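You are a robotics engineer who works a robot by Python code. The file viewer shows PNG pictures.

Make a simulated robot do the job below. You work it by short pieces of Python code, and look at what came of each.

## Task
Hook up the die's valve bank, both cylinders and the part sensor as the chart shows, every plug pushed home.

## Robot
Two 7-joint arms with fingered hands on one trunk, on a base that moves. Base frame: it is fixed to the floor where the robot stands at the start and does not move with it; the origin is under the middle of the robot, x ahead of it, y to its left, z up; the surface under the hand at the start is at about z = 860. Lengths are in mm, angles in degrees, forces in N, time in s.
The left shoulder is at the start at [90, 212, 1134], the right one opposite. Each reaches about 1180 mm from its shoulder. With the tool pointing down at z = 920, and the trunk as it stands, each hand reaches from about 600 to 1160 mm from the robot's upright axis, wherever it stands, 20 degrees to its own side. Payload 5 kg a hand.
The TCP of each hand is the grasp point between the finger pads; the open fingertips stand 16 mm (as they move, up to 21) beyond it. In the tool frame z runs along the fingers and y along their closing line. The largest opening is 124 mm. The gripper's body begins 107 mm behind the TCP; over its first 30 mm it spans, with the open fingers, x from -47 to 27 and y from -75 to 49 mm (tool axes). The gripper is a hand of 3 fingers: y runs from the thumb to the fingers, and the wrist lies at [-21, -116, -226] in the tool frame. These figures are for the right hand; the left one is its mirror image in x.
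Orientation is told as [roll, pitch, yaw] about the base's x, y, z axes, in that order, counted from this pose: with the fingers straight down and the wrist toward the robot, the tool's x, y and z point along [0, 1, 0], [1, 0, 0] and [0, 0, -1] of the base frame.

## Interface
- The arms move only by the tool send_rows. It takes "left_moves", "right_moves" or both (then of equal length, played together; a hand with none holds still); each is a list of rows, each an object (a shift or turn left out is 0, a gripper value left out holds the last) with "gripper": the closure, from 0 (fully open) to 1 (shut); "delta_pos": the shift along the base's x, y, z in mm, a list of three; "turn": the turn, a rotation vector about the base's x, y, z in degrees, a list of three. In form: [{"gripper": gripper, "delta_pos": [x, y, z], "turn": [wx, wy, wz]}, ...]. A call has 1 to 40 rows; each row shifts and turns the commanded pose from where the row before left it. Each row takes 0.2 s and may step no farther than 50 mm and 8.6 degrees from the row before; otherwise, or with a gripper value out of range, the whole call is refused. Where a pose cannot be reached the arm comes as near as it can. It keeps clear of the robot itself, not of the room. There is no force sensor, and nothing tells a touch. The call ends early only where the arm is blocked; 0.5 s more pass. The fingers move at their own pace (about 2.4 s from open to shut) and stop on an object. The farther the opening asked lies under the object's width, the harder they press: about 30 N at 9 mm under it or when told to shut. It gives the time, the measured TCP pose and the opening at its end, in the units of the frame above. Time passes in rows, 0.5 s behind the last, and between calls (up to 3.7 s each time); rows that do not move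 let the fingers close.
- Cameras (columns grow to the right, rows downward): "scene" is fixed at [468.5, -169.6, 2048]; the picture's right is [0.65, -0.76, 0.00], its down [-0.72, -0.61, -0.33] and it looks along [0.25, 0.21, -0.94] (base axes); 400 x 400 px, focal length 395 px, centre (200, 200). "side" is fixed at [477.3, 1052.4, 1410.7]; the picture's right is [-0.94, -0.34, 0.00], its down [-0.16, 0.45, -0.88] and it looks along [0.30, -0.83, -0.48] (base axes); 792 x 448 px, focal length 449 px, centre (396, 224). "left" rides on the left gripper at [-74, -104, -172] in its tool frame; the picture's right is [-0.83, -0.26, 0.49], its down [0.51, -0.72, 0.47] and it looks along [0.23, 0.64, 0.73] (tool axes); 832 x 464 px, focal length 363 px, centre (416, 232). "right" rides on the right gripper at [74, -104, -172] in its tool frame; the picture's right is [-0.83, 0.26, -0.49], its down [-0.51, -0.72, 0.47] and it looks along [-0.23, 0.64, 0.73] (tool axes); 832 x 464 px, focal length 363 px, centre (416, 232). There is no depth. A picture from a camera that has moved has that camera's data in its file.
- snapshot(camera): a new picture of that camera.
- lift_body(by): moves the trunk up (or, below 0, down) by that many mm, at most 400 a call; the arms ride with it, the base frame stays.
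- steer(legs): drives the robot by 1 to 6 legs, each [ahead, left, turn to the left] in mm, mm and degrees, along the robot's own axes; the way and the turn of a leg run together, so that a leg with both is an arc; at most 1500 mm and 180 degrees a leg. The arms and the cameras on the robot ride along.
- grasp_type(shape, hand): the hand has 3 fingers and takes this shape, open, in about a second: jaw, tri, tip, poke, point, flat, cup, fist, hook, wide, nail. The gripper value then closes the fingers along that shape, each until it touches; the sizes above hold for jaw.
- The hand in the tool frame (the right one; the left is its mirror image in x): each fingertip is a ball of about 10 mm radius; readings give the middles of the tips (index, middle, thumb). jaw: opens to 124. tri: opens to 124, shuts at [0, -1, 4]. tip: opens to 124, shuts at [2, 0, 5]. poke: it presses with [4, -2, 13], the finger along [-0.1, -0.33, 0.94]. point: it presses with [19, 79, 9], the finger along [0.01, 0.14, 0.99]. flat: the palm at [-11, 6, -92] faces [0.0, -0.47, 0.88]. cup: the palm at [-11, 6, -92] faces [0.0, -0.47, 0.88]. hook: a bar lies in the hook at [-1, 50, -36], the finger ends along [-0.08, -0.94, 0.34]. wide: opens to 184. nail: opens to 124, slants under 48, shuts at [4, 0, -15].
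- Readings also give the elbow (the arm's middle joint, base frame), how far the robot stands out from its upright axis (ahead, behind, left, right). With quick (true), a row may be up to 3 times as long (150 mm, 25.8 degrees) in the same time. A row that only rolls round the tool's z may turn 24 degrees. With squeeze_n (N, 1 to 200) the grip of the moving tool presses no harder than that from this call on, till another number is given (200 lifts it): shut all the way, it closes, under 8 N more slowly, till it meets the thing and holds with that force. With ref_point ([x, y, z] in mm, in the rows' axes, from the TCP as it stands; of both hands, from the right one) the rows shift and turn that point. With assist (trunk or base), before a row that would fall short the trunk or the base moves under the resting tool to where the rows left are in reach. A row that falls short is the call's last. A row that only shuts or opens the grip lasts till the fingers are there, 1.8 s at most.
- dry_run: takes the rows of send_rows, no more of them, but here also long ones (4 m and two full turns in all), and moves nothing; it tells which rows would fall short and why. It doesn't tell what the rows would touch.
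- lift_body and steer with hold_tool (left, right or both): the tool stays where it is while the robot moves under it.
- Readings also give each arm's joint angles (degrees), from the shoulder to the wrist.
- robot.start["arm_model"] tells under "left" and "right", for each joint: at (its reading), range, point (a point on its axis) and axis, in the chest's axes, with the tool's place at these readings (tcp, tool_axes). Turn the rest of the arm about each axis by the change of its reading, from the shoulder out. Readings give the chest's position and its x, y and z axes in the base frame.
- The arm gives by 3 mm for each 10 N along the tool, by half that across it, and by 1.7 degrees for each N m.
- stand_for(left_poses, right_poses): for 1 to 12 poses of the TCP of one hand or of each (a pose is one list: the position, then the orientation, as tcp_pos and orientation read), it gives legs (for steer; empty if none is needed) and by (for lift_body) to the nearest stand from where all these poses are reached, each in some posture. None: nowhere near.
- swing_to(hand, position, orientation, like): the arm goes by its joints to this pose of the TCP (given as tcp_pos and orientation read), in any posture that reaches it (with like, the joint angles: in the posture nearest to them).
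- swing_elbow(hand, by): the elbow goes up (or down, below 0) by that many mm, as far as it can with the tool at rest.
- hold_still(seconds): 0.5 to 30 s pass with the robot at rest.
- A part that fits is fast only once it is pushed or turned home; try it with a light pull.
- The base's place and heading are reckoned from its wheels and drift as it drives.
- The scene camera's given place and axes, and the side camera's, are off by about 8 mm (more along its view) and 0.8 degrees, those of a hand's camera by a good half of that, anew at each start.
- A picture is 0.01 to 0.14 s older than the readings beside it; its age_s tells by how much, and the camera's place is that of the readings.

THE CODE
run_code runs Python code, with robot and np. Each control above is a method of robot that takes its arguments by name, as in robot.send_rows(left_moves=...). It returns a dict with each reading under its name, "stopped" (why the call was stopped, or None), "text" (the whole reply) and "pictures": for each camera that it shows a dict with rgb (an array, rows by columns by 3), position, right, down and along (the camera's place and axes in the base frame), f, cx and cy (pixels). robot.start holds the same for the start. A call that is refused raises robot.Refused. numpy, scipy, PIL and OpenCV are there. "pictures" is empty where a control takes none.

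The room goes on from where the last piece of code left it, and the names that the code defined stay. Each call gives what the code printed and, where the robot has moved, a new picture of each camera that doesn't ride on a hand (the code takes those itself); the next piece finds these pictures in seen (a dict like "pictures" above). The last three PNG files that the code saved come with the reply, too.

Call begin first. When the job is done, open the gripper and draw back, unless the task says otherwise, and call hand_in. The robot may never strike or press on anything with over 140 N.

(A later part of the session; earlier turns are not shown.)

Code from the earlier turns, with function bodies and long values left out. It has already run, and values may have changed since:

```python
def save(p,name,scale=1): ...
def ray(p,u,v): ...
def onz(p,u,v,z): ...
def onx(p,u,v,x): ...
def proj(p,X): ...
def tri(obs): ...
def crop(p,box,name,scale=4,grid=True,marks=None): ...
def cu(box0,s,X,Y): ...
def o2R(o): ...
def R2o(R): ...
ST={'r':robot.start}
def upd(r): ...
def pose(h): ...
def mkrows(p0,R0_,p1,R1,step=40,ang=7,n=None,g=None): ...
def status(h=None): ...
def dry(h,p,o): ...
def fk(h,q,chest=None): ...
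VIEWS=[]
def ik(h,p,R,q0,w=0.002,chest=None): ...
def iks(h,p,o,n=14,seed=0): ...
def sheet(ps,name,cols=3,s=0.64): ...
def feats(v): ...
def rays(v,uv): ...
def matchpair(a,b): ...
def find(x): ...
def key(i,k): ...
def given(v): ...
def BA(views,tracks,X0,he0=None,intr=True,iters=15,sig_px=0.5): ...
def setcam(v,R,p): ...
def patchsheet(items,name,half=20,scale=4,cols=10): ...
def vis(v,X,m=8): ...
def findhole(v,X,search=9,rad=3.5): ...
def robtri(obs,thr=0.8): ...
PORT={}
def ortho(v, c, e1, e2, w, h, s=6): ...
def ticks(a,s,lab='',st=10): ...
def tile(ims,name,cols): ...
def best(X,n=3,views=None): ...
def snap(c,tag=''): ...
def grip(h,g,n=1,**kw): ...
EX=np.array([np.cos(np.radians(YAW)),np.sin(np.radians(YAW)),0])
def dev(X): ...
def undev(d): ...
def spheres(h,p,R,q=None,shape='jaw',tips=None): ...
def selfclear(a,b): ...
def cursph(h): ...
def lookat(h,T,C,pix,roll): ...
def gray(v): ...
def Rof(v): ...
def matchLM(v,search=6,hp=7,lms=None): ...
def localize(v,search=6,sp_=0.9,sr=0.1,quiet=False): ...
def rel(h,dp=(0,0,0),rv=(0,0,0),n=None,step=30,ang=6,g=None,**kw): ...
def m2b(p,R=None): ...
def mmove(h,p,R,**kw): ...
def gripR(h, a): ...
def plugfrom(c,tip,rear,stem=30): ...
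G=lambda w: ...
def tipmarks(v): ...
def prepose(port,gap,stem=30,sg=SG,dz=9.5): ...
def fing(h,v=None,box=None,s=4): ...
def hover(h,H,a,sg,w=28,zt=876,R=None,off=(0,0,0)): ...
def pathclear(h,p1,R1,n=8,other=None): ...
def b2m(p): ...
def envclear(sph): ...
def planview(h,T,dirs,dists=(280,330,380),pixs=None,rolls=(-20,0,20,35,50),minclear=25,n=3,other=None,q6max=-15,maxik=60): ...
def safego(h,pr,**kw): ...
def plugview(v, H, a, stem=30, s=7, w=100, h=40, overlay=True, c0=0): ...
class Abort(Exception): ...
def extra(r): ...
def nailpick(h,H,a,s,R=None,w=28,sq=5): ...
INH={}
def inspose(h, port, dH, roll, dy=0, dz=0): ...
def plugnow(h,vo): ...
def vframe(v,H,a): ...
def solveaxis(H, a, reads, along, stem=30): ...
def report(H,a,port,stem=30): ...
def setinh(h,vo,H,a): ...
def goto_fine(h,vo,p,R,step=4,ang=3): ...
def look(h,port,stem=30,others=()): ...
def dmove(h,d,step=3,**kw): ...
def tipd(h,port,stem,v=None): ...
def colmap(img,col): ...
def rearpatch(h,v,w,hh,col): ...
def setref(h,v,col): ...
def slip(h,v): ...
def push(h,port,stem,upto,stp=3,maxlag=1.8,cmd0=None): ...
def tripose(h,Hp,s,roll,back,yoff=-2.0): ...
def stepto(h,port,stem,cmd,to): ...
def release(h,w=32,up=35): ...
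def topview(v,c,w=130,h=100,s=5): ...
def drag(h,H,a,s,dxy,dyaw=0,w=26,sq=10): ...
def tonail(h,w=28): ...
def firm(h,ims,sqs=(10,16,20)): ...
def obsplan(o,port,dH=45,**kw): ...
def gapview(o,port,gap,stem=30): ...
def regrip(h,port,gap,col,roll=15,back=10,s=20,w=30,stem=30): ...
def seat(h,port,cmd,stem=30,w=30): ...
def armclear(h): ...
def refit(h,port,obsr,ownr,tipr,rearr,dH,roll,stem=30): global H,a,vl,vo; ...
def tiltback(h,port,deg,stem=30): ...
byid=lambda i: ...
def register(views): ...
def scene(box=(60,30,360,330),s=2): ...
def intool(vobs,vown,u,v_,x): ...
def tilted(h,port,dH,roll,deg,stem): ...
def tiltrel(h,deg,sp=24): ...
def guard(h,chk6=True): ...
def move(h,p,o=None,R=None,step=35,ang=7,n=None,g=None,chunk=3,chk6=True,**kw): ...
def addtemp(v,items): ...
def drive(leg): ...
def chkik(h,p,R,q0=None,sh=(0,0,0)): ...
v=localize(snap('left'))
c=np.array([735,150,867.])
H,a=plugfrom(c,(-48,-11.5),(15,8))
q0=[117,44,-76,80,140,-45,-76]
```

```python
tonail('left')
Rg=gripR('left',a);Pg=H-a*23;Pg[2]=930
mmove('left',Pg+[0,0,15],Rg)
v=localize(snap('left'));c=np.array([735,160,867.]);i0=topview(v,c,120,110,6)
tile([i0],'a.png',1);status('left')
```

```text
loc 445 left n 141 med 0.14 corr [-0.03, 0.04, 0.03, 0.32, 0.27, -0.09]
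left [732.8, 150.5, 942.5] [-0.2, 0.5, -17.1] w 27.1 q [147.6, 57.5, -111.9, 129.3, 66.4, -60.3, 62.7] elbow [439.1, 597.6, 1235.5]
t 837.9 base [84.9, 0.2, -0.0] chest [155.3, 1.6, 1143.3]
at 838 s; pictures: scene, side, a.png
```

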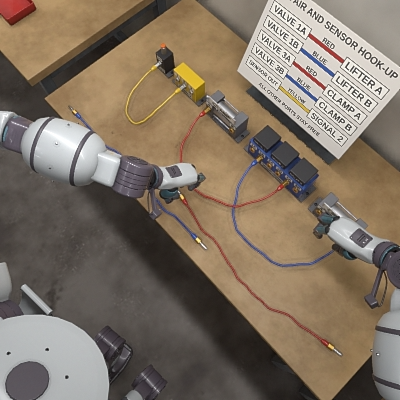

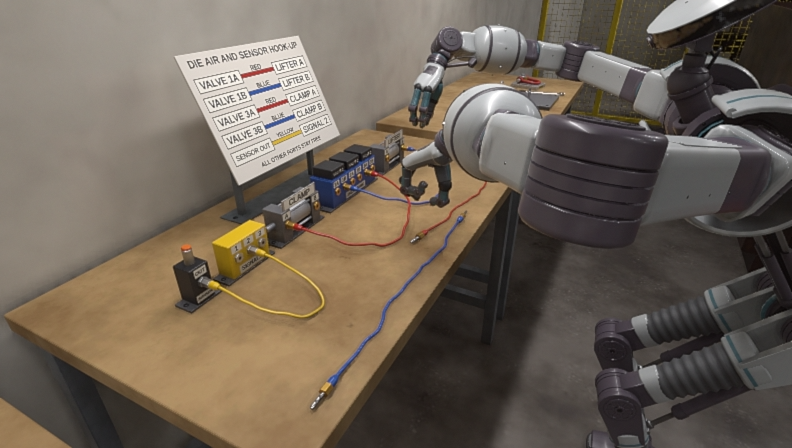

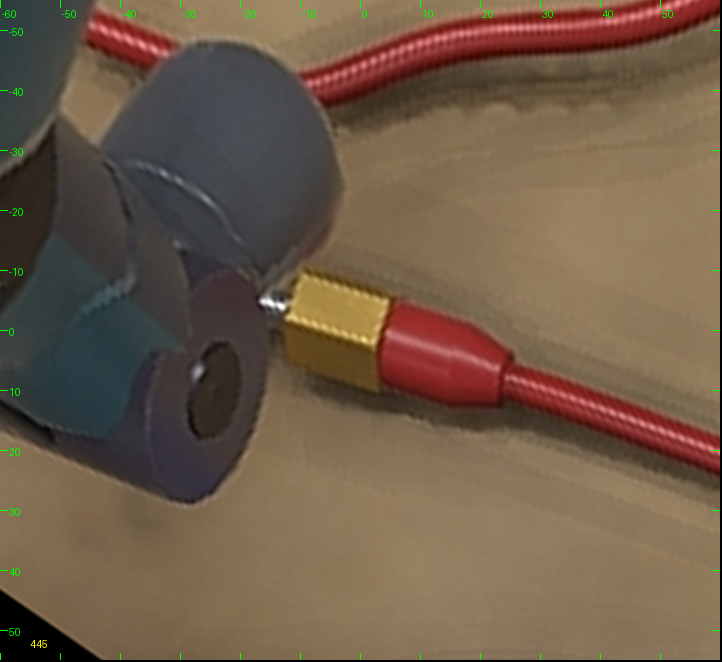

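```python
ims=nailpick('left',H,a,23);firm('left',ims);status('left')
```

```text
loc 446 left n 59 med 0.37 corr [-0.11, 0.04, 0.01, 1.08, 0.52, -0.27]
hover [ 1.8 -0.8 20.9] [-0.1 -0.1  0. ] 27.2
last [-0.4 -0.4 -5.7]
 t 841.8 tcp [733.  151.5 855.1] read [733.0, 153.1, 854.7] w 27.9 [[-4.4, 23.8, -14.9], [12.9, -3.7, -57.5], [-2.7, -25.6, -16.1]]
 t 843.5 tcp [732.7 151.3 854.4] read [732.8, 152.6, 854.4] w 11.5 [[-6.0, 14.7, -14.7], [13.0, -4.8, -65.6], [-3.6, -18.5, -16.9]]
 t 844.4 tcp [732.4 151.5 867.5] read [732.0, 152.5, 868.1] w 11.5 [[-6.0, 14.7, -14.7], [13.7, -4.0, -68.1], [-3.6, -18.5, -16.9]]
 t 849.7 tcp [732.5 151.4 867.2] read [732.2, 152.5, 867.8] w 4.4 [[-14.3, 9.7, -14.9], [12.9, -2.6, -71.7], [-3.9, -16.4, -15.7]]
left [732.2, 152.5, 867.8] [0.0, -0.2, -17.1] w 4.4 q [140.3, 57.5, -114.8, 129.6, 54.7, -57.0, 67.7] elbow [450.2, 595.8, 1197.9]
t 849.7 base [84.9, 0.2, -0.0] chest [154.8, 2.2, 1144.9]
at 850 s; pictures: scene, side, a.png
```

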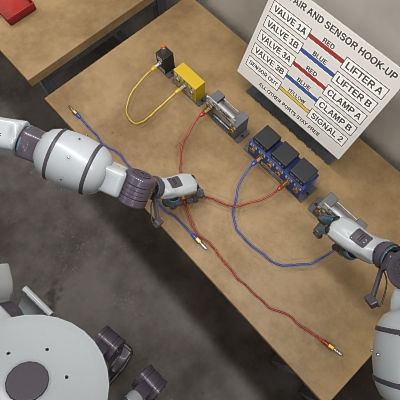

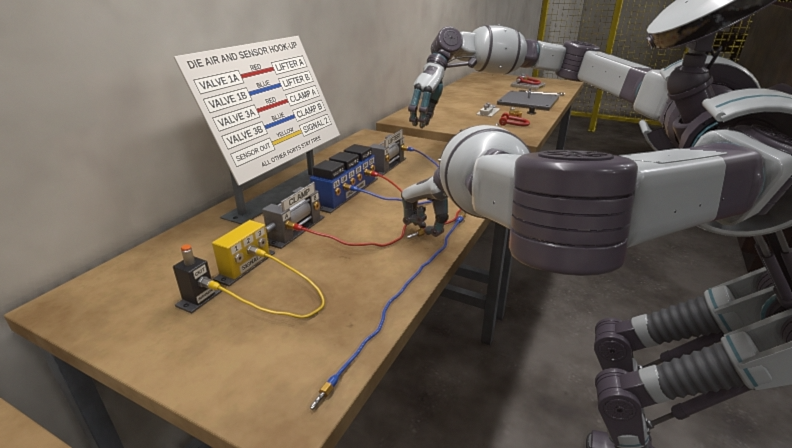

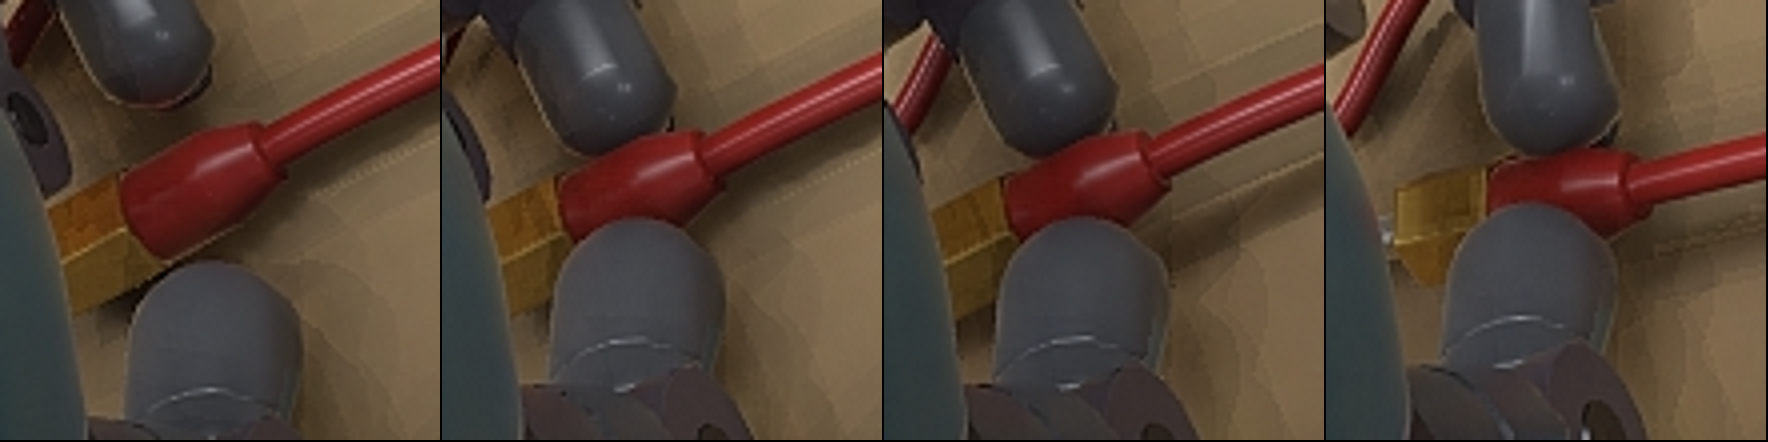

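```python
vo=localize(snap('left'));H,a=plugnow('left',vo)
i0=plugview(vo,H,a)[0]
sd=robot.snapshot(camera='side')['pictures']['side']
tile([i0],'a.png',1)
crop(sd,(380,190,480,260),'b.png',8,False)
print(INH)
```

```text
loc 452 left n 54 med 0.34 corr [-0.09, 0.06, 0.03, 1.0, 0.51, -0.93]
{'right': (array([-19.7,  -1.5,   7.3]), array([-1. ,  0. ,  0.2])), 'left': (array([ 18.5,  -2.3, -11.3]), array([ 1. ,  0. , -0.2]))}
at 850 s; pictures: a.png, b.png
```

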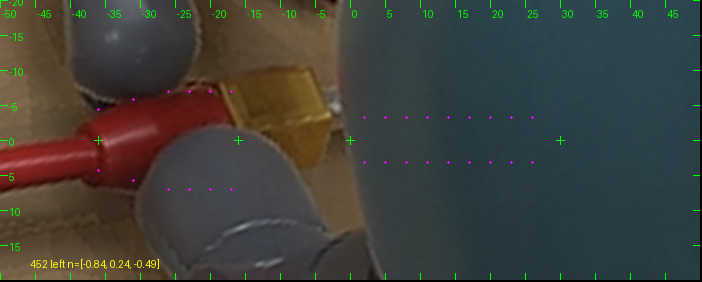

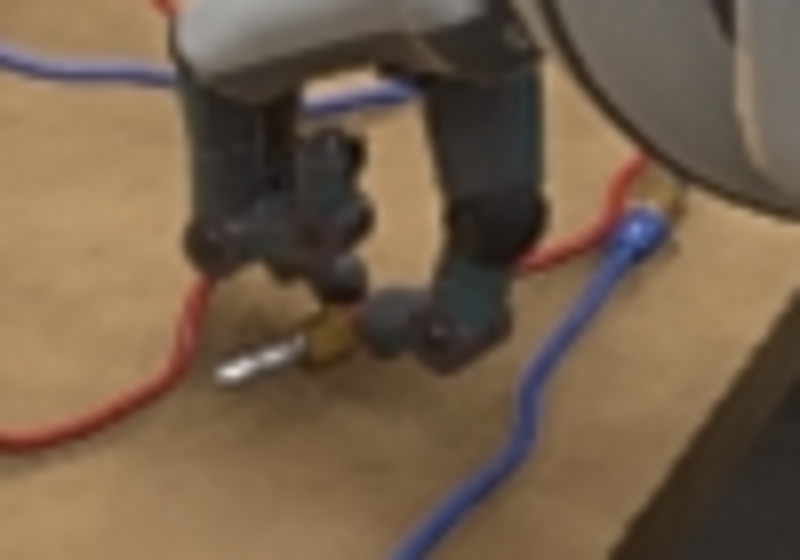

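```python
last=None
for v in VIEWS:
    t=v.get('tips')
    if t is None: continue
    t=np.array(t)
    if t[0,2]<-10 and t[0,1]<16:
        k=(v['cam'],tuple(t[0].round(0)))
        if k!=last: print(v['id'],v['cam'],t[0].tolist(),t[2].tolist(),v['tcp'].round().tolist())
        last=k
```

```text
50 right [6.3, 15.4, -16.4] [3.1, -17.9, -16.7] [878.0, -414.0, 854.0]
51 right [4.5, 14.3, -14.6] [3.1, -17.9, -16.7] [877.0, -414.0, 862.0]
52 right [5.7, 13.9, -14.4] [2.1, -18.2, -15.8] [877.0, -414.0, 862.0]
56 right [6.2, 12.4, -15.5] [2.1, -18.2, -15.8] [878.0, -413.0, 870.0]
58 right [5.4, 11.4, -13.7] [2.4, -16.2, -16.4] [878.0, -413.0, 870.0]
59 right [7.1, 11.8, -14.6] [4.3, -15.7, -16.2] [878.0, -413.0, 870.0]
64 right [6.2, 12.0, -14.1] [4.2, -15.9, -15.2] [867.0, -289.0, 900.0]
72 right [6.3, 13.4, -14.7] [1.8, -19.1, -16.6] [834.0, -326.0, 854.0]
75 right [6.3, 12.2, -13.5] [1.7, -18.3, -16.2] [833.0, -328.0, 866.0]
77 right [6.4, 11.1, -13.8] [3.3, -16.1, -16.0] [847.0, -284.0, 885.0]
142 left [-6.2, 13.5, -15.6] [-2.7, -17.5, -16.8] [925.0, 207.0, 854.0]
143 left [-5.7, 13.7, -13.6] [-2.6, -17.8, -16.3] [923.0, 208.0, 866.0]
144 left [-5.7, 11.5, -14.3] [-3.5, -16.7, -15.2] [923.0, 208.0, 866.0]
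145 left [-5.5, 10.8, -13.4] [-5.6, -16.0, -15.1] [878.0, 148.0, 892.0]
147 left [-5.6, 11.1, -13.9] [-4.3, -16.9, -15.2] [906.0, 52.0, 904.0]
193 left [-6.1, 14.6, -15.3] [-2.6, -17.3, -17.4] [940.0, 576.0, 854.0]
197 left [-6.0, 12.2, -13.3] [-2.9, -15.0, -17.2] [923.0, 396.0, 895.0]
198 left [-6.5, 11.6, -14.1] [-2.5, -14.7, -17.3] [939.0, 290.0, 904.0]
200 left [-9.9, 10.3, -15.3] [-4.7, -16.4, -16.0] [939.0, 290.0, 904.0]
202 left [-6.8, 10.2, -14.7] [-4.4, -15.9, -15.9] [956.0, 286.0, 903.0]
208 left [-5.8, 11.1, -14.4] [-3.0, -15.4, -16.7] [954.0, 286.0, 904.0]
215 left [-7.1, 11.0, -15.7] [-3.0, -15.4, -16.7] [968.0, 286.0, 904.0]
218 left [-5.5, 9.6, -14.6] [-3.0, -15.4, -16.7] [974.0, 285.0, 904.0]
223 left [-5.7, 10.7, -14.8] [-3.0, -15.4, -16.7] [976.0, 284.0, 903.0]
224 left [-5.6, 10.0, -15.3] [-4.1, -15.7, -16.8] [977.0, 285.0, 903.0]
228 left [-6.0, 10.8, -15.6] [-4.1, -15.7, -16.8] [981.0, 285.0, 904.0]
266 left [-5.7, 13.6, -15.0] [-2.9, -17.5, -17.0] [871.0, 168.0, 854.0]
268 left [-5.1, 10.4, -13.8] [-2.6, -16.0, -16.5] [872.0, 169.0, 868.0]
270 left [-6.2, 11.5, -13.8] [-5.5, -15.8, -15.4] [985.0, 536.0, 905.0]
272 left [-7.9, 11.3, -14.5] [-6.1, -14.7, -16.3] [984.0, 534.0, 906.0]
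278 left [-7.3, 11.2, -15.5] [-5.5, -16.3, -15.8] [1012.0, 530.0, 903.0]
281 left [-8.2, 10.5, -13.4] [-5.5, -16.3, -15.8] [1014.0, 531.0, 903.0]
282 left [-6.1, 9.9, -13.7] [-6.4, -15.2, -14.8] [1016.0, 528.0, 902.0]
285 left [-7.9, 11.2, -14.9] [-7.2, -14.5, -14.8] [1018.0, 533.0, 903.0]
286 left [-7.7, 10.0, -13.4] [-8.0, -16.4, -15.0] [1018.0, 530.0, 902.0]
288 left [-9.4, 10.1, -13.0] [-5.8, -15.6, -14.6] [1019.0, 532.0, 903.0]
297 left [-10.0, 9.9, -14.7] [-7.7, -16.6, -15.5] [1019.0, 530.0, 905.0]
300 left [-7.6, 10.1, -14.1] [-5.8, -16.0, -14.9] [1018.0, 528.0, 905.0]
333 right [5.9, 13.5, -15.7] [4.0, -18.2, -17.1] [852.0, 204.0, 856.0]
334 right [5.1, 14.1, -15.1] [3.3, -17.6, -15.4] [851.0, 206.0, 866.0]
335 right [6.5, 14.6, -14.0] [2.7, -18.6, -15.8] [851.0, 206.0, 866.0]
337 right [6.2, 12.4, -13.5] [2.6, -16.6, -16.1] [897.0, 323.0, 924.0]
338 right [6.3, 11.2, -13.8] [2.6, -16.6, -16.1] [970.0, 423.0, 903.0]
397 right [5.5, 14.6, -14.2] [2.9, -17.0, -16.7] [711.0, -100.0, 856.0]
398 right [6.4, 14.1, -14.8] [2.9, -17.0, -16.7] [709.0, -100.0, 867.0]
399 right [6.3, 13.0, -14.2] [1.9, -15.3, -16.2] [709.0, -100.0, 867.0]
400 right [6.2, 12.3, -13.3] [2.3, -14.8, -15.9] [791.0, -82.0, 925.0]
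401 right [7.2, 11.7, -15.0] [3.4, -15.3, -16.4] [895.0, -44.0, 902.0]
449 left [-6.0, 14.7, -14.7] [-3.6, -18.5, -16.9] [733.0, 153.0, 854.0]
451 left [-14.3, 9.7, -14.9] [-3.9, -16.4, -15.7] [732.0, 152.0, 868.0]
at 850 s; pictures: none, as the robot has not moved
```

```python
rel('left',[0,0,-11],n=3)
grip('left',G(28),3)
rel('left',[0,0,30],n=3);rel('left',[0,-15,55],n=3)
v=localize(snap('left'));c=np.array([735,160,867.]);i0=topview(v,c,120,110,6)
tile([i0],'a.png',1);status('left');print(ST['r']['left_fingertips'])
```

```text
loc 453 left n 162 med 0.13 corr [-0.03, 0.09, -0.02, 1.11, 0.12, -0.21]
left [731.2, 137.2, 940.5] [0.0, -0.2, -17.1] w 28.9 q [145.4, 56.2, -110.9, 129.6, 63.9, -60.8, 65.1] elbow [450.0, 590.1, 1233.8]
t 854.6 base [84.9, 0.2, -0.0] chest [152.5, 1.3, 1147.5]
[[-4.5, 23.8, -14.9], [12.9, -3.6, -57.5], [-2.2, -25.1, -15.9]]
at 855 s; pictures: scene, side, a.png
```

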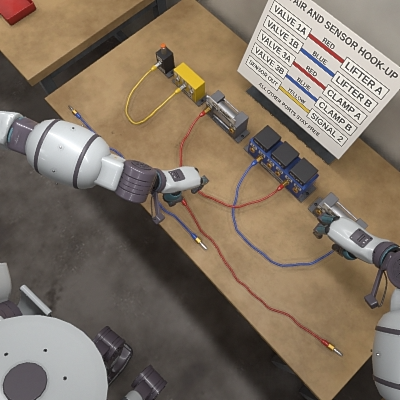

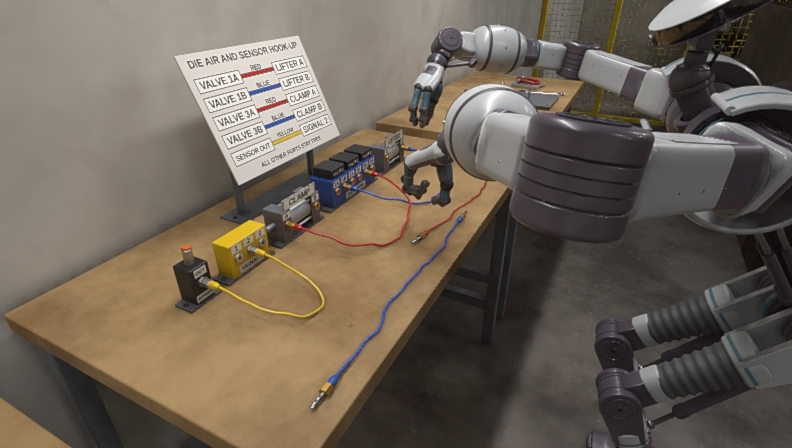

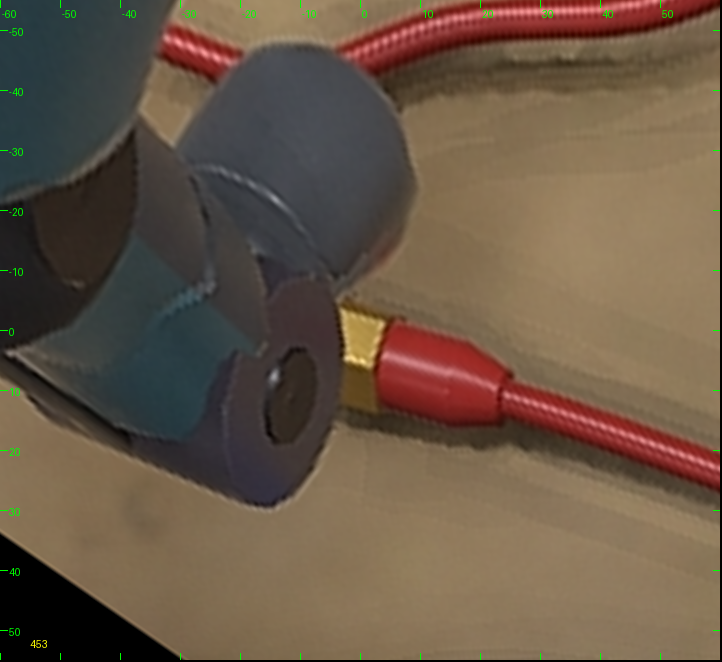

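```python
rel('left',[15,35,30],n=3)
v=localize(snap('left'));i0=topview(v,c,120,70,7)
tile([i0],'a.png',1)
```

```text
loc 454 left n 174 med 0.09 corr [0.01, 0.11, -0.03, 1.27, 0.42, -0.53]
at 856 s; pictures: scene, side, a.png
```

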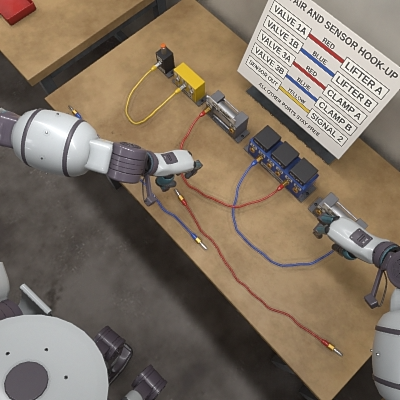

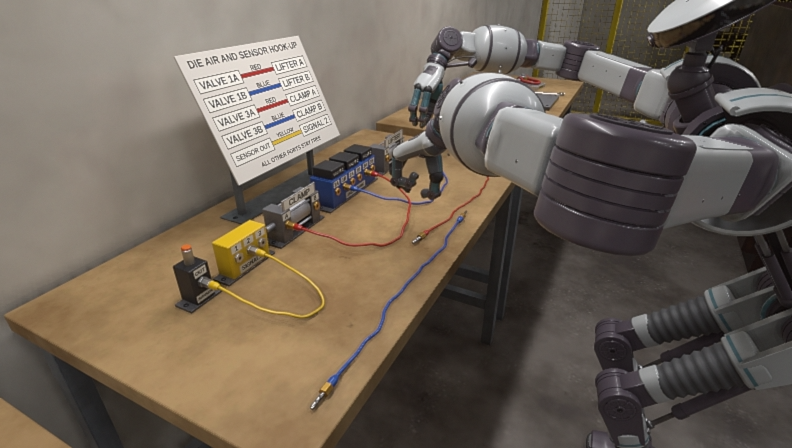

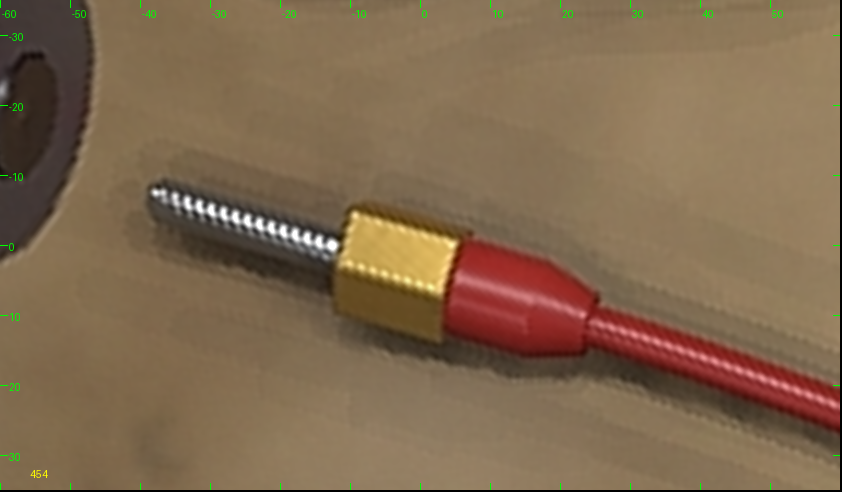

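```python
H,a=plugfrom(c,(-38.8,-6.3),(24.8,11.3))
ims=nailpick('left',H,a,21)
for s in (10,16,20):
    grip('left',1,2,squeeze_n=s);upd(robot.hold_still(seconds=1));print(s,ST['r']['left_gripper_width'],ST['r']['left_fingertips'])
ims.append(fing('left'));tile(ims,'a.png',4)
```

```text
len 66.0 H [733.3 169.9 867. ] dir 74.5
loc 455 left n 52 med 0.35 corr [-0.02, -0.02, 0.02, 1.29, 0.55, 0.03]
hover [ 0.8  0.  21.7] [0.  0.1 0. ] 28.9
last [-0.8  0.1 -6.4]
 t 859.7 tcp [728.9 153.1 855. ] read [728.8, 155.6, 854.6] w 29.4 [[-4.5, 23.8, -14.9], [12.9, -3.6, -57.5], [-3.5, -24.2, -17.0]]
 t 861.6 tcp [728.9 153.6 854.5] read [728.6, 154.2, 852.8] w 12.2 [[-6.4, 13.8, -14.4], [13.2, -4.8, -66.2], [-3.9, -18.6, -16.8]]
 t 862.7 tcp [728.2 153.3 865.9] read [729.0, 155.4, 865.1] w 11.2 [[-6.4, 13.8, -14.4], [13.4, -4.4, -69.1], [-3.9, -18.6, -16.8]]
10 7.2 [[-6.2, 13.8, -14.1], [13.1, -4.1, -69.0], [-3.4, -15.4, -16.4]]
16 4.3 [[-5.5, 12.1, -14.1], [13.1, -3.0, -70.0], [-2.9, -14.8, -16.0]]
20 4.0 [[-8.3, 11.0, -14.3], [12.8, -2.4, -71.6], [-4.1, -14.2, -15.5]]
 t 868.2 tcp [728.2 153.3 866. ] read [729.1, 155.5, 865.3] w 4.0 [[-8.3, 11.0, -14.3], [12.8, -2.4, -71.6], [-4.1, -14.2, -15.5]]
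at 868 s; pictures: scene, side, a.png
```

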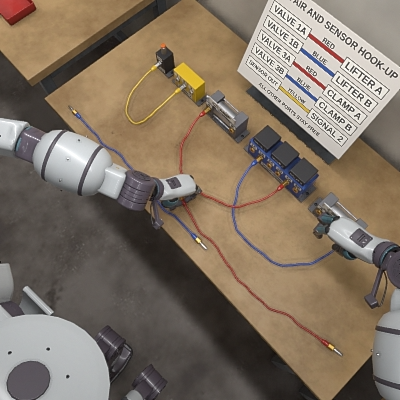

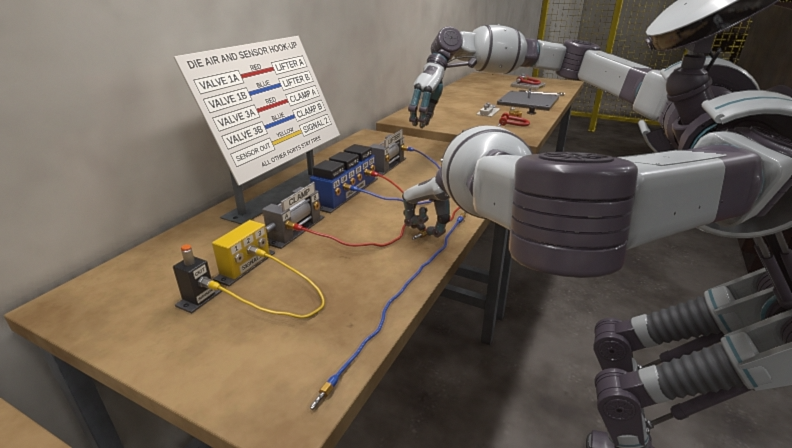

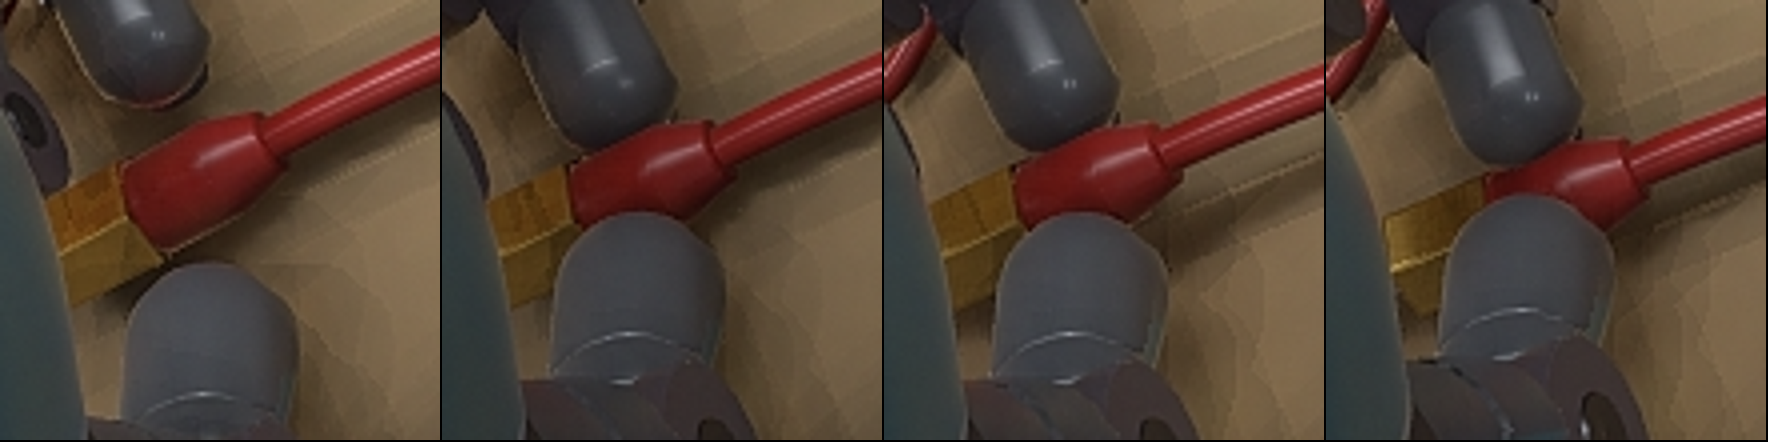

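```python
INH['left']=(np.array([16.5,-2.3,-11.0]),np.array([0.982,0,-0.19]))
def yawR(h,deg): return gripR(h,[np.cos(np.radians(deg)),np.sin(np.radians(deg)),0])
mmove('left',np.array([735,150,898.]),yawR('left',73),step=9,ang=4.5)
mmove('left',np.array([800,135,912.]),yawR('left',58),step=9,ang=4.5)
i1=fing('left')
mmove('left',np.array([850,112,915.]),yawR('left',28),step=9,ang=4.5)
i2=fing('left');tile([i1,i2],'a.png',2);status('left')
```

```text
t 872.6 tcp [800.4 135.3 910.5] read [800.8, 136.3, 911.2] w 4.0 [[-6.0, 11.1, -14.3], [12.8, -2.4, -71.6], [-4.1, -14.2, -15.5]]
 t 874.9 tcp [849.3 111.4 912.5] read [849.8, 113.8, 912.2] w 4.0 [[-6.0, 11.1, -14.3], [12.8, -2.4, -71.6], [-4.1, -14.2, -15.5]]
left [849.8, 113.8, 912.2] [-0.1, 0.3, -62.3] w 4.0 q [134.8, 47.5, -106.4, 100.2, 105.8, -45.0, -15.6] elbow [511.0, 542.5, 1202.9]
t 874.9 base [85.0, 0.2, -0.0] chest [152.6, 1.4, 1155.5]
at 875 s; pictures: scene, side, a.png
```

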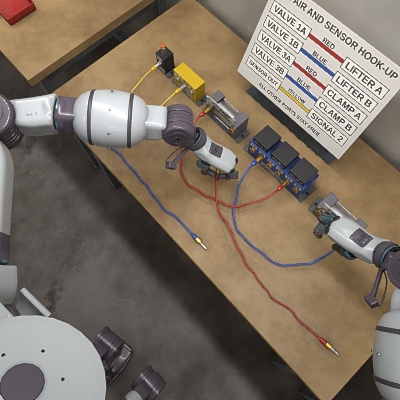

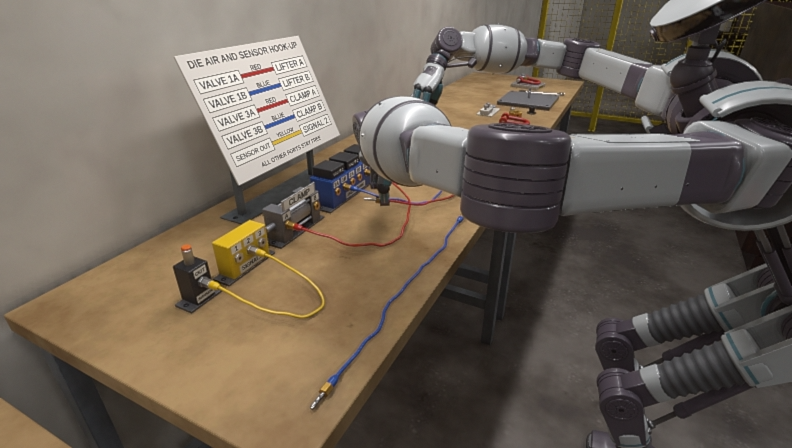

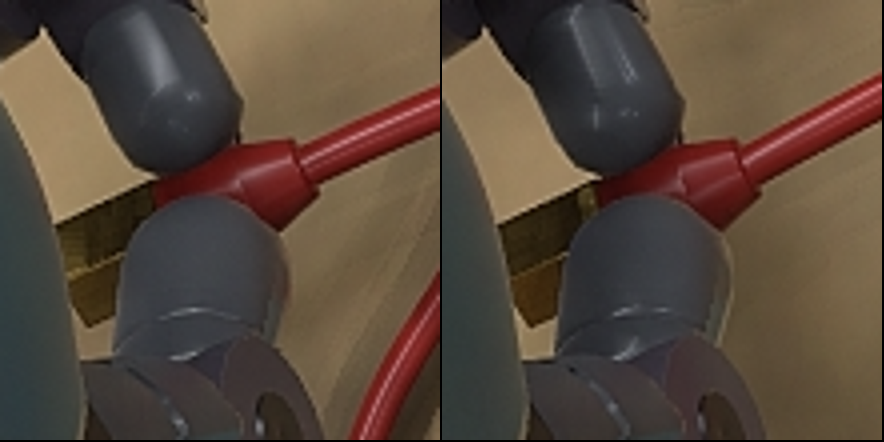

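```python
p,R=inspose('left','v1A',85,27)
mmove('left',p+[0,0,10],R,step=8,ang=4)
mmove('left',*inspose('left','v1A',52,27),step=8,ang=4)
fing('left');status('left');print(armclear('left'))
grip('right',G(20),1)
c1=obsplan('right','v1A',dirs=[(65,35),(70,35),(70,30),(65,30)],dists=(330,360))
```

```text
t 880.7 tcp [913.4  89.5 902. ] read [914.6, 90.7, 902.2] w 3.4 [[-6.0, 11.1, -14.3], [12.8, -2.4, -71.6], [-4.1, -14.2, -15.5]]
left [914.6, 90.7, 902.2] [-11.0, -27.2, -97.5] w 3.4 q [110.4, 31.4, -75.6, 57.2, 141.5, -83.6, -76.1] elbow [586.1, 433.8, 1051.5]
t 880.7 base [84.9, 0.2, -0.0] chest [152.7, 2.5, 1150.6]
[14, 90, 69, 4, 107, 14, 99, 80, 36, 236]
0 (65, 35, 360, (501, 80), 0) [ 870. -117.  923.] [ 3. 13. 70.] [ 134.   40. -102.   89.  110.  -64.  -25.] [ 29. 114.] path (29, 114, np.float64(0.0))
1 (65, 35, 360, (501, 80), 10) [ 889. -122.  932.] [-5. 15. 74.] [ 135.   39. -101.   89.  104.  -64.  -29.] [ 33. 114.] path (33, 114, np.float64(0.0))
2 (70, 35, 360, (501, 80), 0) [ 888. -123.  923.] [ 3. 13. 75.] [ 133.   38. -101.   84.  113.  -66.  -33.] [ 26. 116.] path (26, 116, np.float64(0.0))
at 882 s; pictures: scene, side
```

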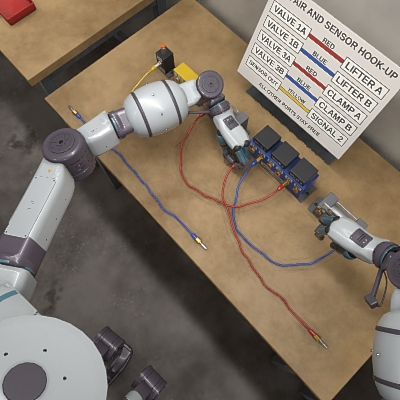

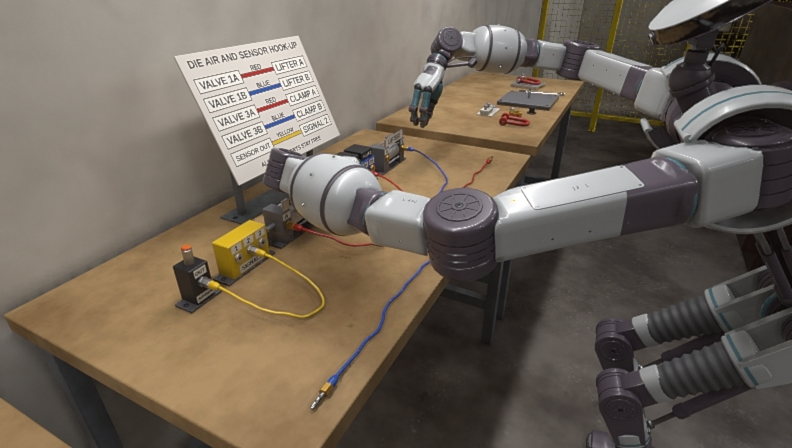

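```python
p,R=c1[1]
print(safego('right',(p+[0,0,8],R)))
vl,vo,H,a=look('left','v1A');save(vl,'b.png');status()
```

```text
True
loc 464 right n 59 med 0.21 corr [0.02, 0.04, -0.02, 1.14, 0.7, -1.31]
loc 465 left n 12 med 0.23 corr [0.07, 0.06, 0.07, 0.54, -0.37, -1.07]
tip rel. port (d,left,up) [-21.77, -0.82, -0.41] yaw -0.2 pitch-up -0.1
w 3.4
left [914.6, 89.6, 903.2] [-11.0, -26.9, -97.6] w 3.4 q [111.6, 31.7, -75.9, 57.7, 141.7, -83.6, -75.4] elbow [586.5, 435.7, 1048.3]
right [888.0, -123.4, 942.1] [-5.3, 14.8, 73.3] w 19.7 q [136.2, 39.0, -100.8, 89.1, 105.1, -65.1, -28.0] elbow [559.1, -486.4, 1205.7]
t 884.5 base [84.8, 0.1, -0.0] chest [153.3, 1.1, 1140.9]
at 885 s; pictures: scene, side, a.png, b.png
```

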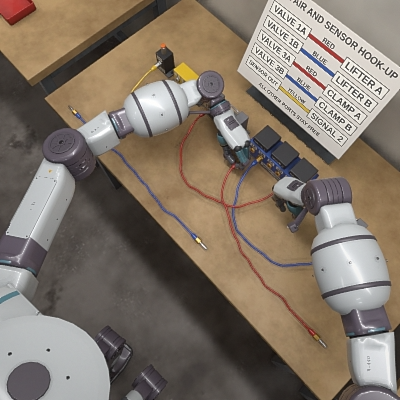

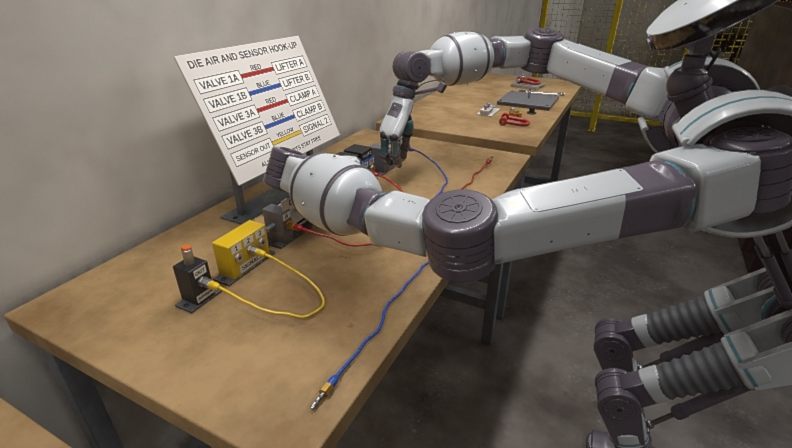

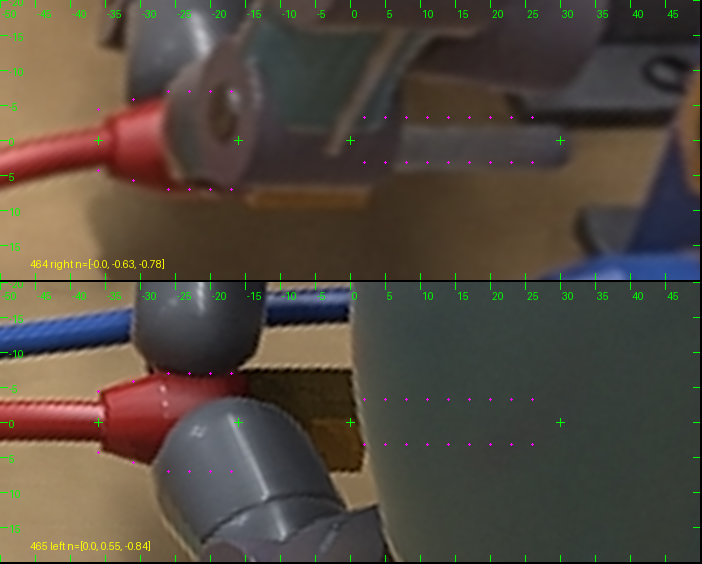

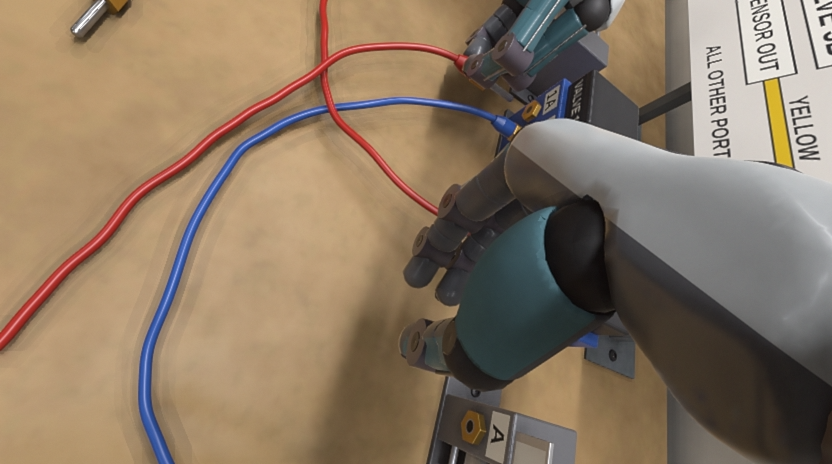

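```python
refit('left','v1A',[(-35,0.3),(10,1.0),(28,0.95)],[(-35.3,0.0),(-2,-0.3)],(30.5,0.9),(-35.3,0),37,27)
print(armclear('left'))
```

```text
along [0.1 0.7]
tip rel. port (d,left,up) [-21.37, -2.25, -0.65] yaw -1.2 pitch-up -0.2
in hand [17.02, -1.58, -10.48] [0.983, 0.015, -0.182]
loc 466 right n 61 med 0.19 corr [0.01, 0.05, 0.04, 0.78, 0.83, -0.55]
loc 467 left n 15 med 0.35 corr [0.08, 0.01, 0.03, 0.38, -0.37, -0.47]
tip rel. port (d,left,up) [-7.5, 1.22, -1.69] yaw -0.0 pitch-up -0.2
w 3.4
[14, 81, 62, 0, 99, 14, 96, 69, 27, 226]
at 886 s; pictures: scene, side, a.png
```

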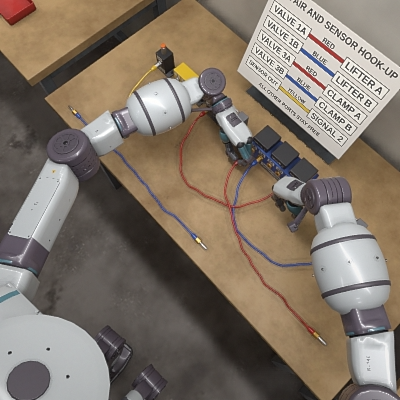

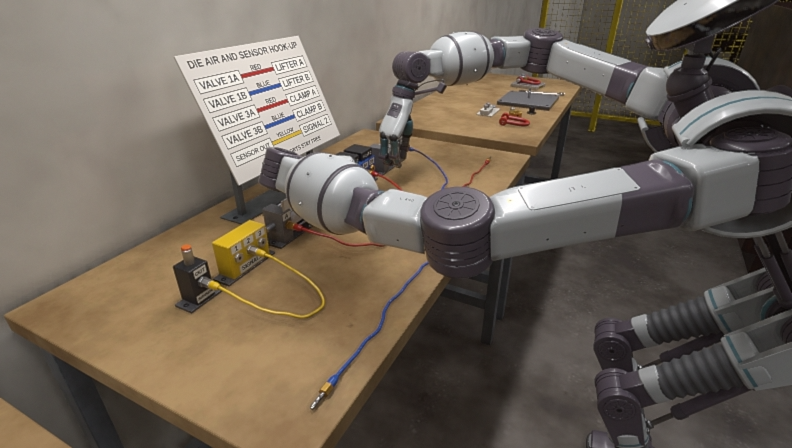

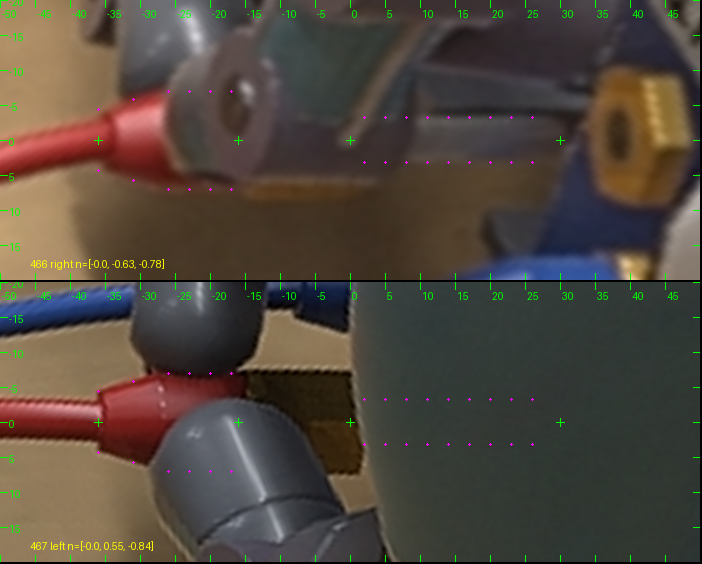

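```python
setref('left',vo,'red')
dmove('left',[4,-1.2,1.7])
vl,vo,H,a=look('left','v1A')
```

```text
loc 468 right n 56 med 0.19 corr [0.01, 0.04, 0.04, 0.73, 0.88, -0.6]
loc 469 left n 15 med 0.34 corr [0.13, 0.05, 0.02, 0.25, -0.67, -1.29]
tip rel. port (d,left,up) [-3.04, 0.32, -0.31] yaw -0.1 pitch-up -0.2
w 3.0
at 887 s; pictures: scene, side, a.png
```

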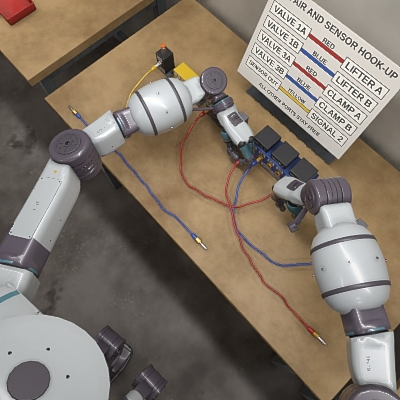

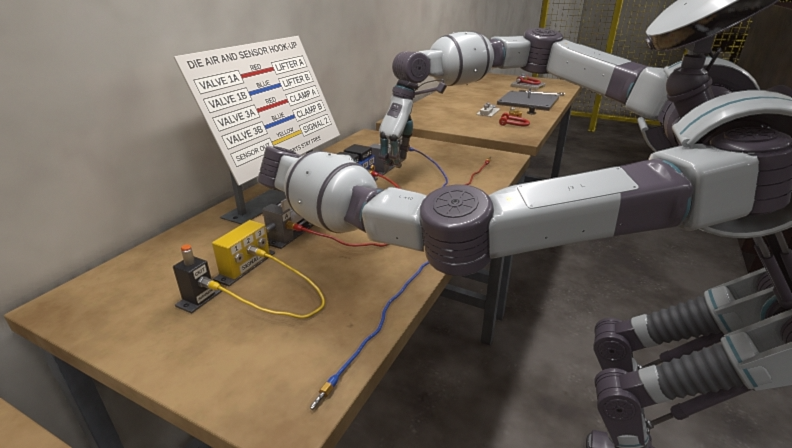

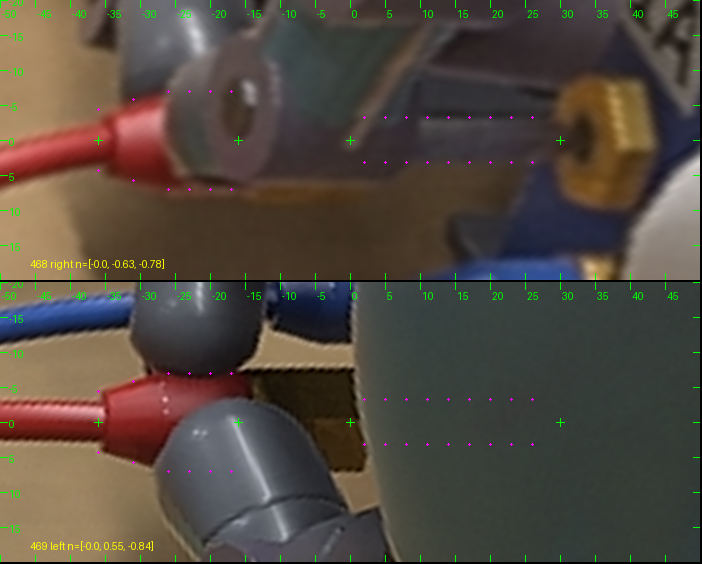

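```python
cmd=push('left','v1A',30,19,stp=2.5,maxlag=3.8)
vl,vo,H,a=look('left','v1A');print(armclear('left'));crop(vl,(440,20,620,170),'b.png',5,False)
```

```text
cmd -0.5 hand [-0.6, -0.4, -0.2] slip [0.5, 0.1] plug -0.1 w 3.0
cmd 2.0 hand [2.0, -0.3, 0.0] slip [0.5, 0.1] plug 2.5 w 3.0
cmd 4.5 hand [4.6, 0.0, -0.4] slip [0.5, 0.1] plug 5.1 w 3.0
cmd 7.0 hand [7.4, -0.1, 0.4] slip [0.5, 0.1] plug 7.9 w 2.9
cmd 9.5 hand [10.0, -1.2, 0.6] slip [0.4, 0.0] plug 10.3 w 2.9
cmd 12.0 hand [11.0, -1.1, 0.2] slip [0.2, 0.1] plug 11.3 w 2.9
cmd 14.5 hand [13.9, -1.6, 0.6] slip [0.0, 0.1] plug 13.9 w 2.8
cmd 17.0 hand [15.8, -0.7, 0.5] slip [0.0, 0.1] plug 15.8 w 2.8
cmd 19.0 hand [17.5, -1.3, 0.3] slip [0.0, 0.2] plug 17.5 w 2.8
loc 480 right n 48 med 0.19 corr [0.04, -0.05, 0.05, 1.46, 0.93, -0.36]
loc 481 left n 20 med 0.4 corr [0.06, 0.01, -0.02, -0.06, -0.11, 0.19]
tip rel. port (d,left,up) [17.48, -1.29, 0.34] yaw -0.1 pitch-up -0.2
w 2.8
[15, 59, 48, -1, 99, 16, 99, 53, 17, 221]
at 893 s; pictures: scene, side, a.png, b.png
```

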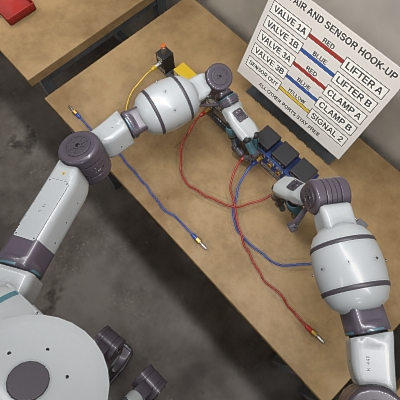

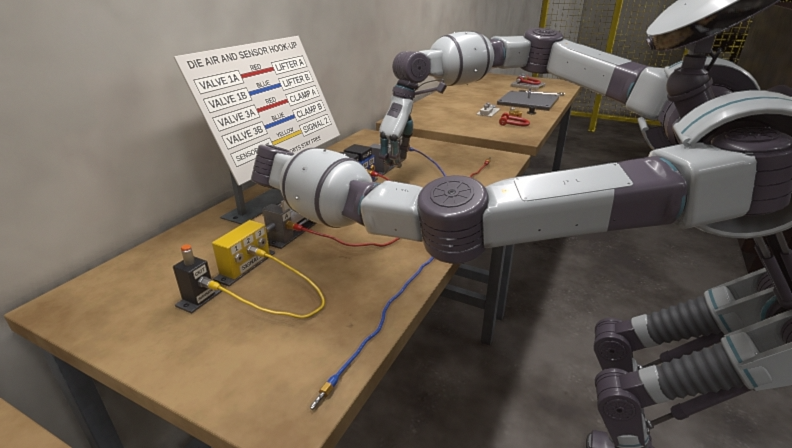

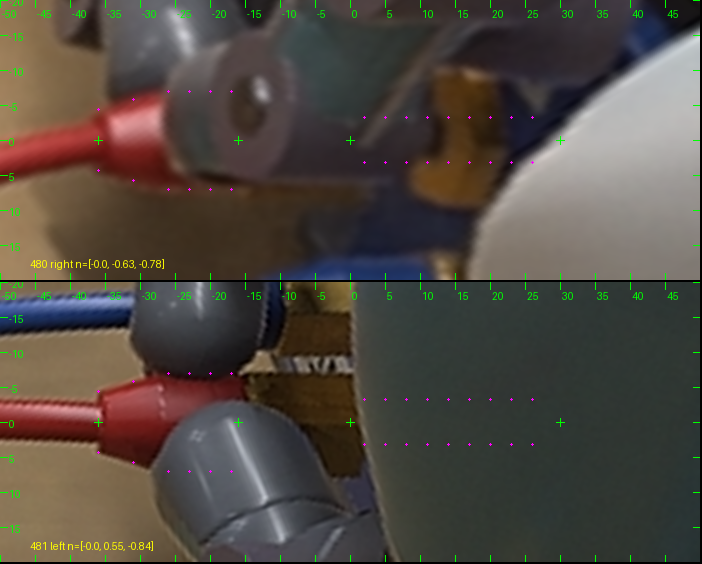

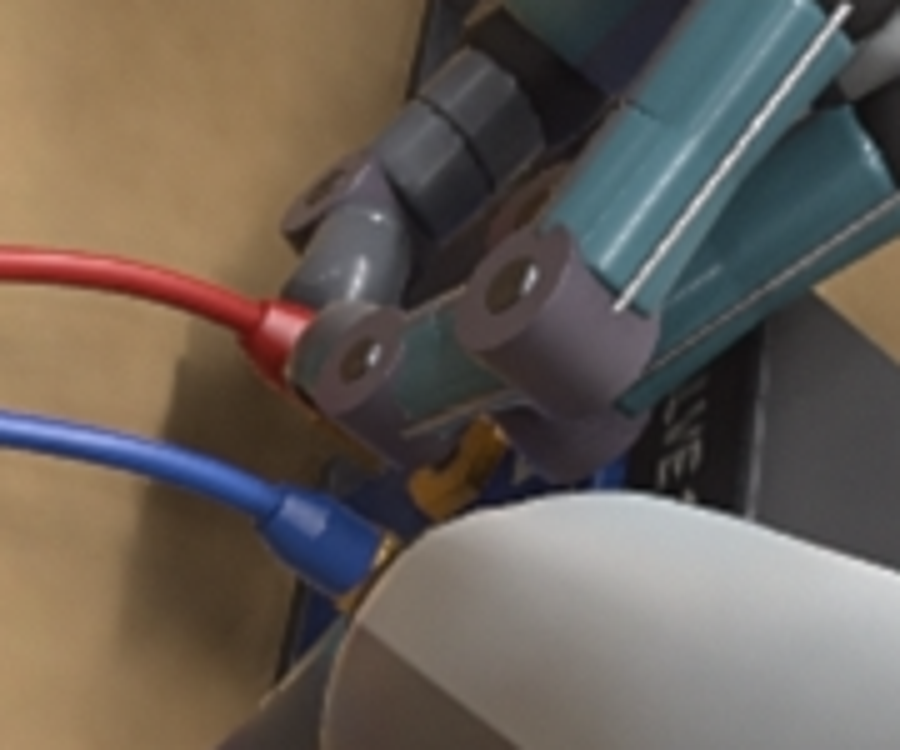

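```python
dmove('left',[-1.5,0.6,0]); grip('left',G(25),2); dmove('left',[-6,0,0]); Rr=pose('left')[1]; rel('left',-Rr[:,2]*40-EX*12,n=4)
tile([gapview('right','v1A',12.5),gapview('left','v1A',12.5)],'a.png',1);status()
p,R=tripose('left',PORT['v1A']-EX*12.5,20,28,10,-1.5);chkik('left',p,R)
p,R=tripose('left',PORT['v1A']+EX*8,20,28,10,-1.5);q=chkik('left',p,R)
pb,Rb=m2b(p,R);s=spheres('left',pb,Rb,q,'tri');print([round(envclear([x])) for x in s[:4]+s[-6:]])
```

```text
loc 482 right n 58 med 0.19 corr [0.05, -0.03, 0.05, 1.43, 0.99, -0.18]
loc 483 left n 21 med 0.47 corr [0.05, 0.09, 0.01, 0.64, -0.33, 0.23]
left [943.6, 106.4, 938.0] [-11.1, -27.0, -96.4] w 25.6 q [114.6, 29.0, -74.6, 50.1, 141.5, -88.0, -75.0] elbow [602.9, 414.7, 1066.3]
right [888.1, -122.8, 940.5] [-5.3, 14.8, 73.3] w 19.7 q [136.3, 39.0, -100.7, 89.2, 105.1, -65.1, -28.0] elbow [556.8, -486.1, 1206.1]
t 897.0 base [84.9, 0.2, -0.0] chest [155.2, 1.7, 1140.5]
left [952.  92. 912.] [108.  38. -71.  70. 136. -65. -82.] 0.0 elbow [ 557.  483. 1034.]
left [972.  90. 912.] [109.  36. -71.  65. 136. -67. -84.] 0.0 elbow [ 570.  464. 1036.]
[33, 90, 79, 17, 102, 33, 93, 88, 60, 236]
at 897 s; pictures: scene, side, a.png
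```

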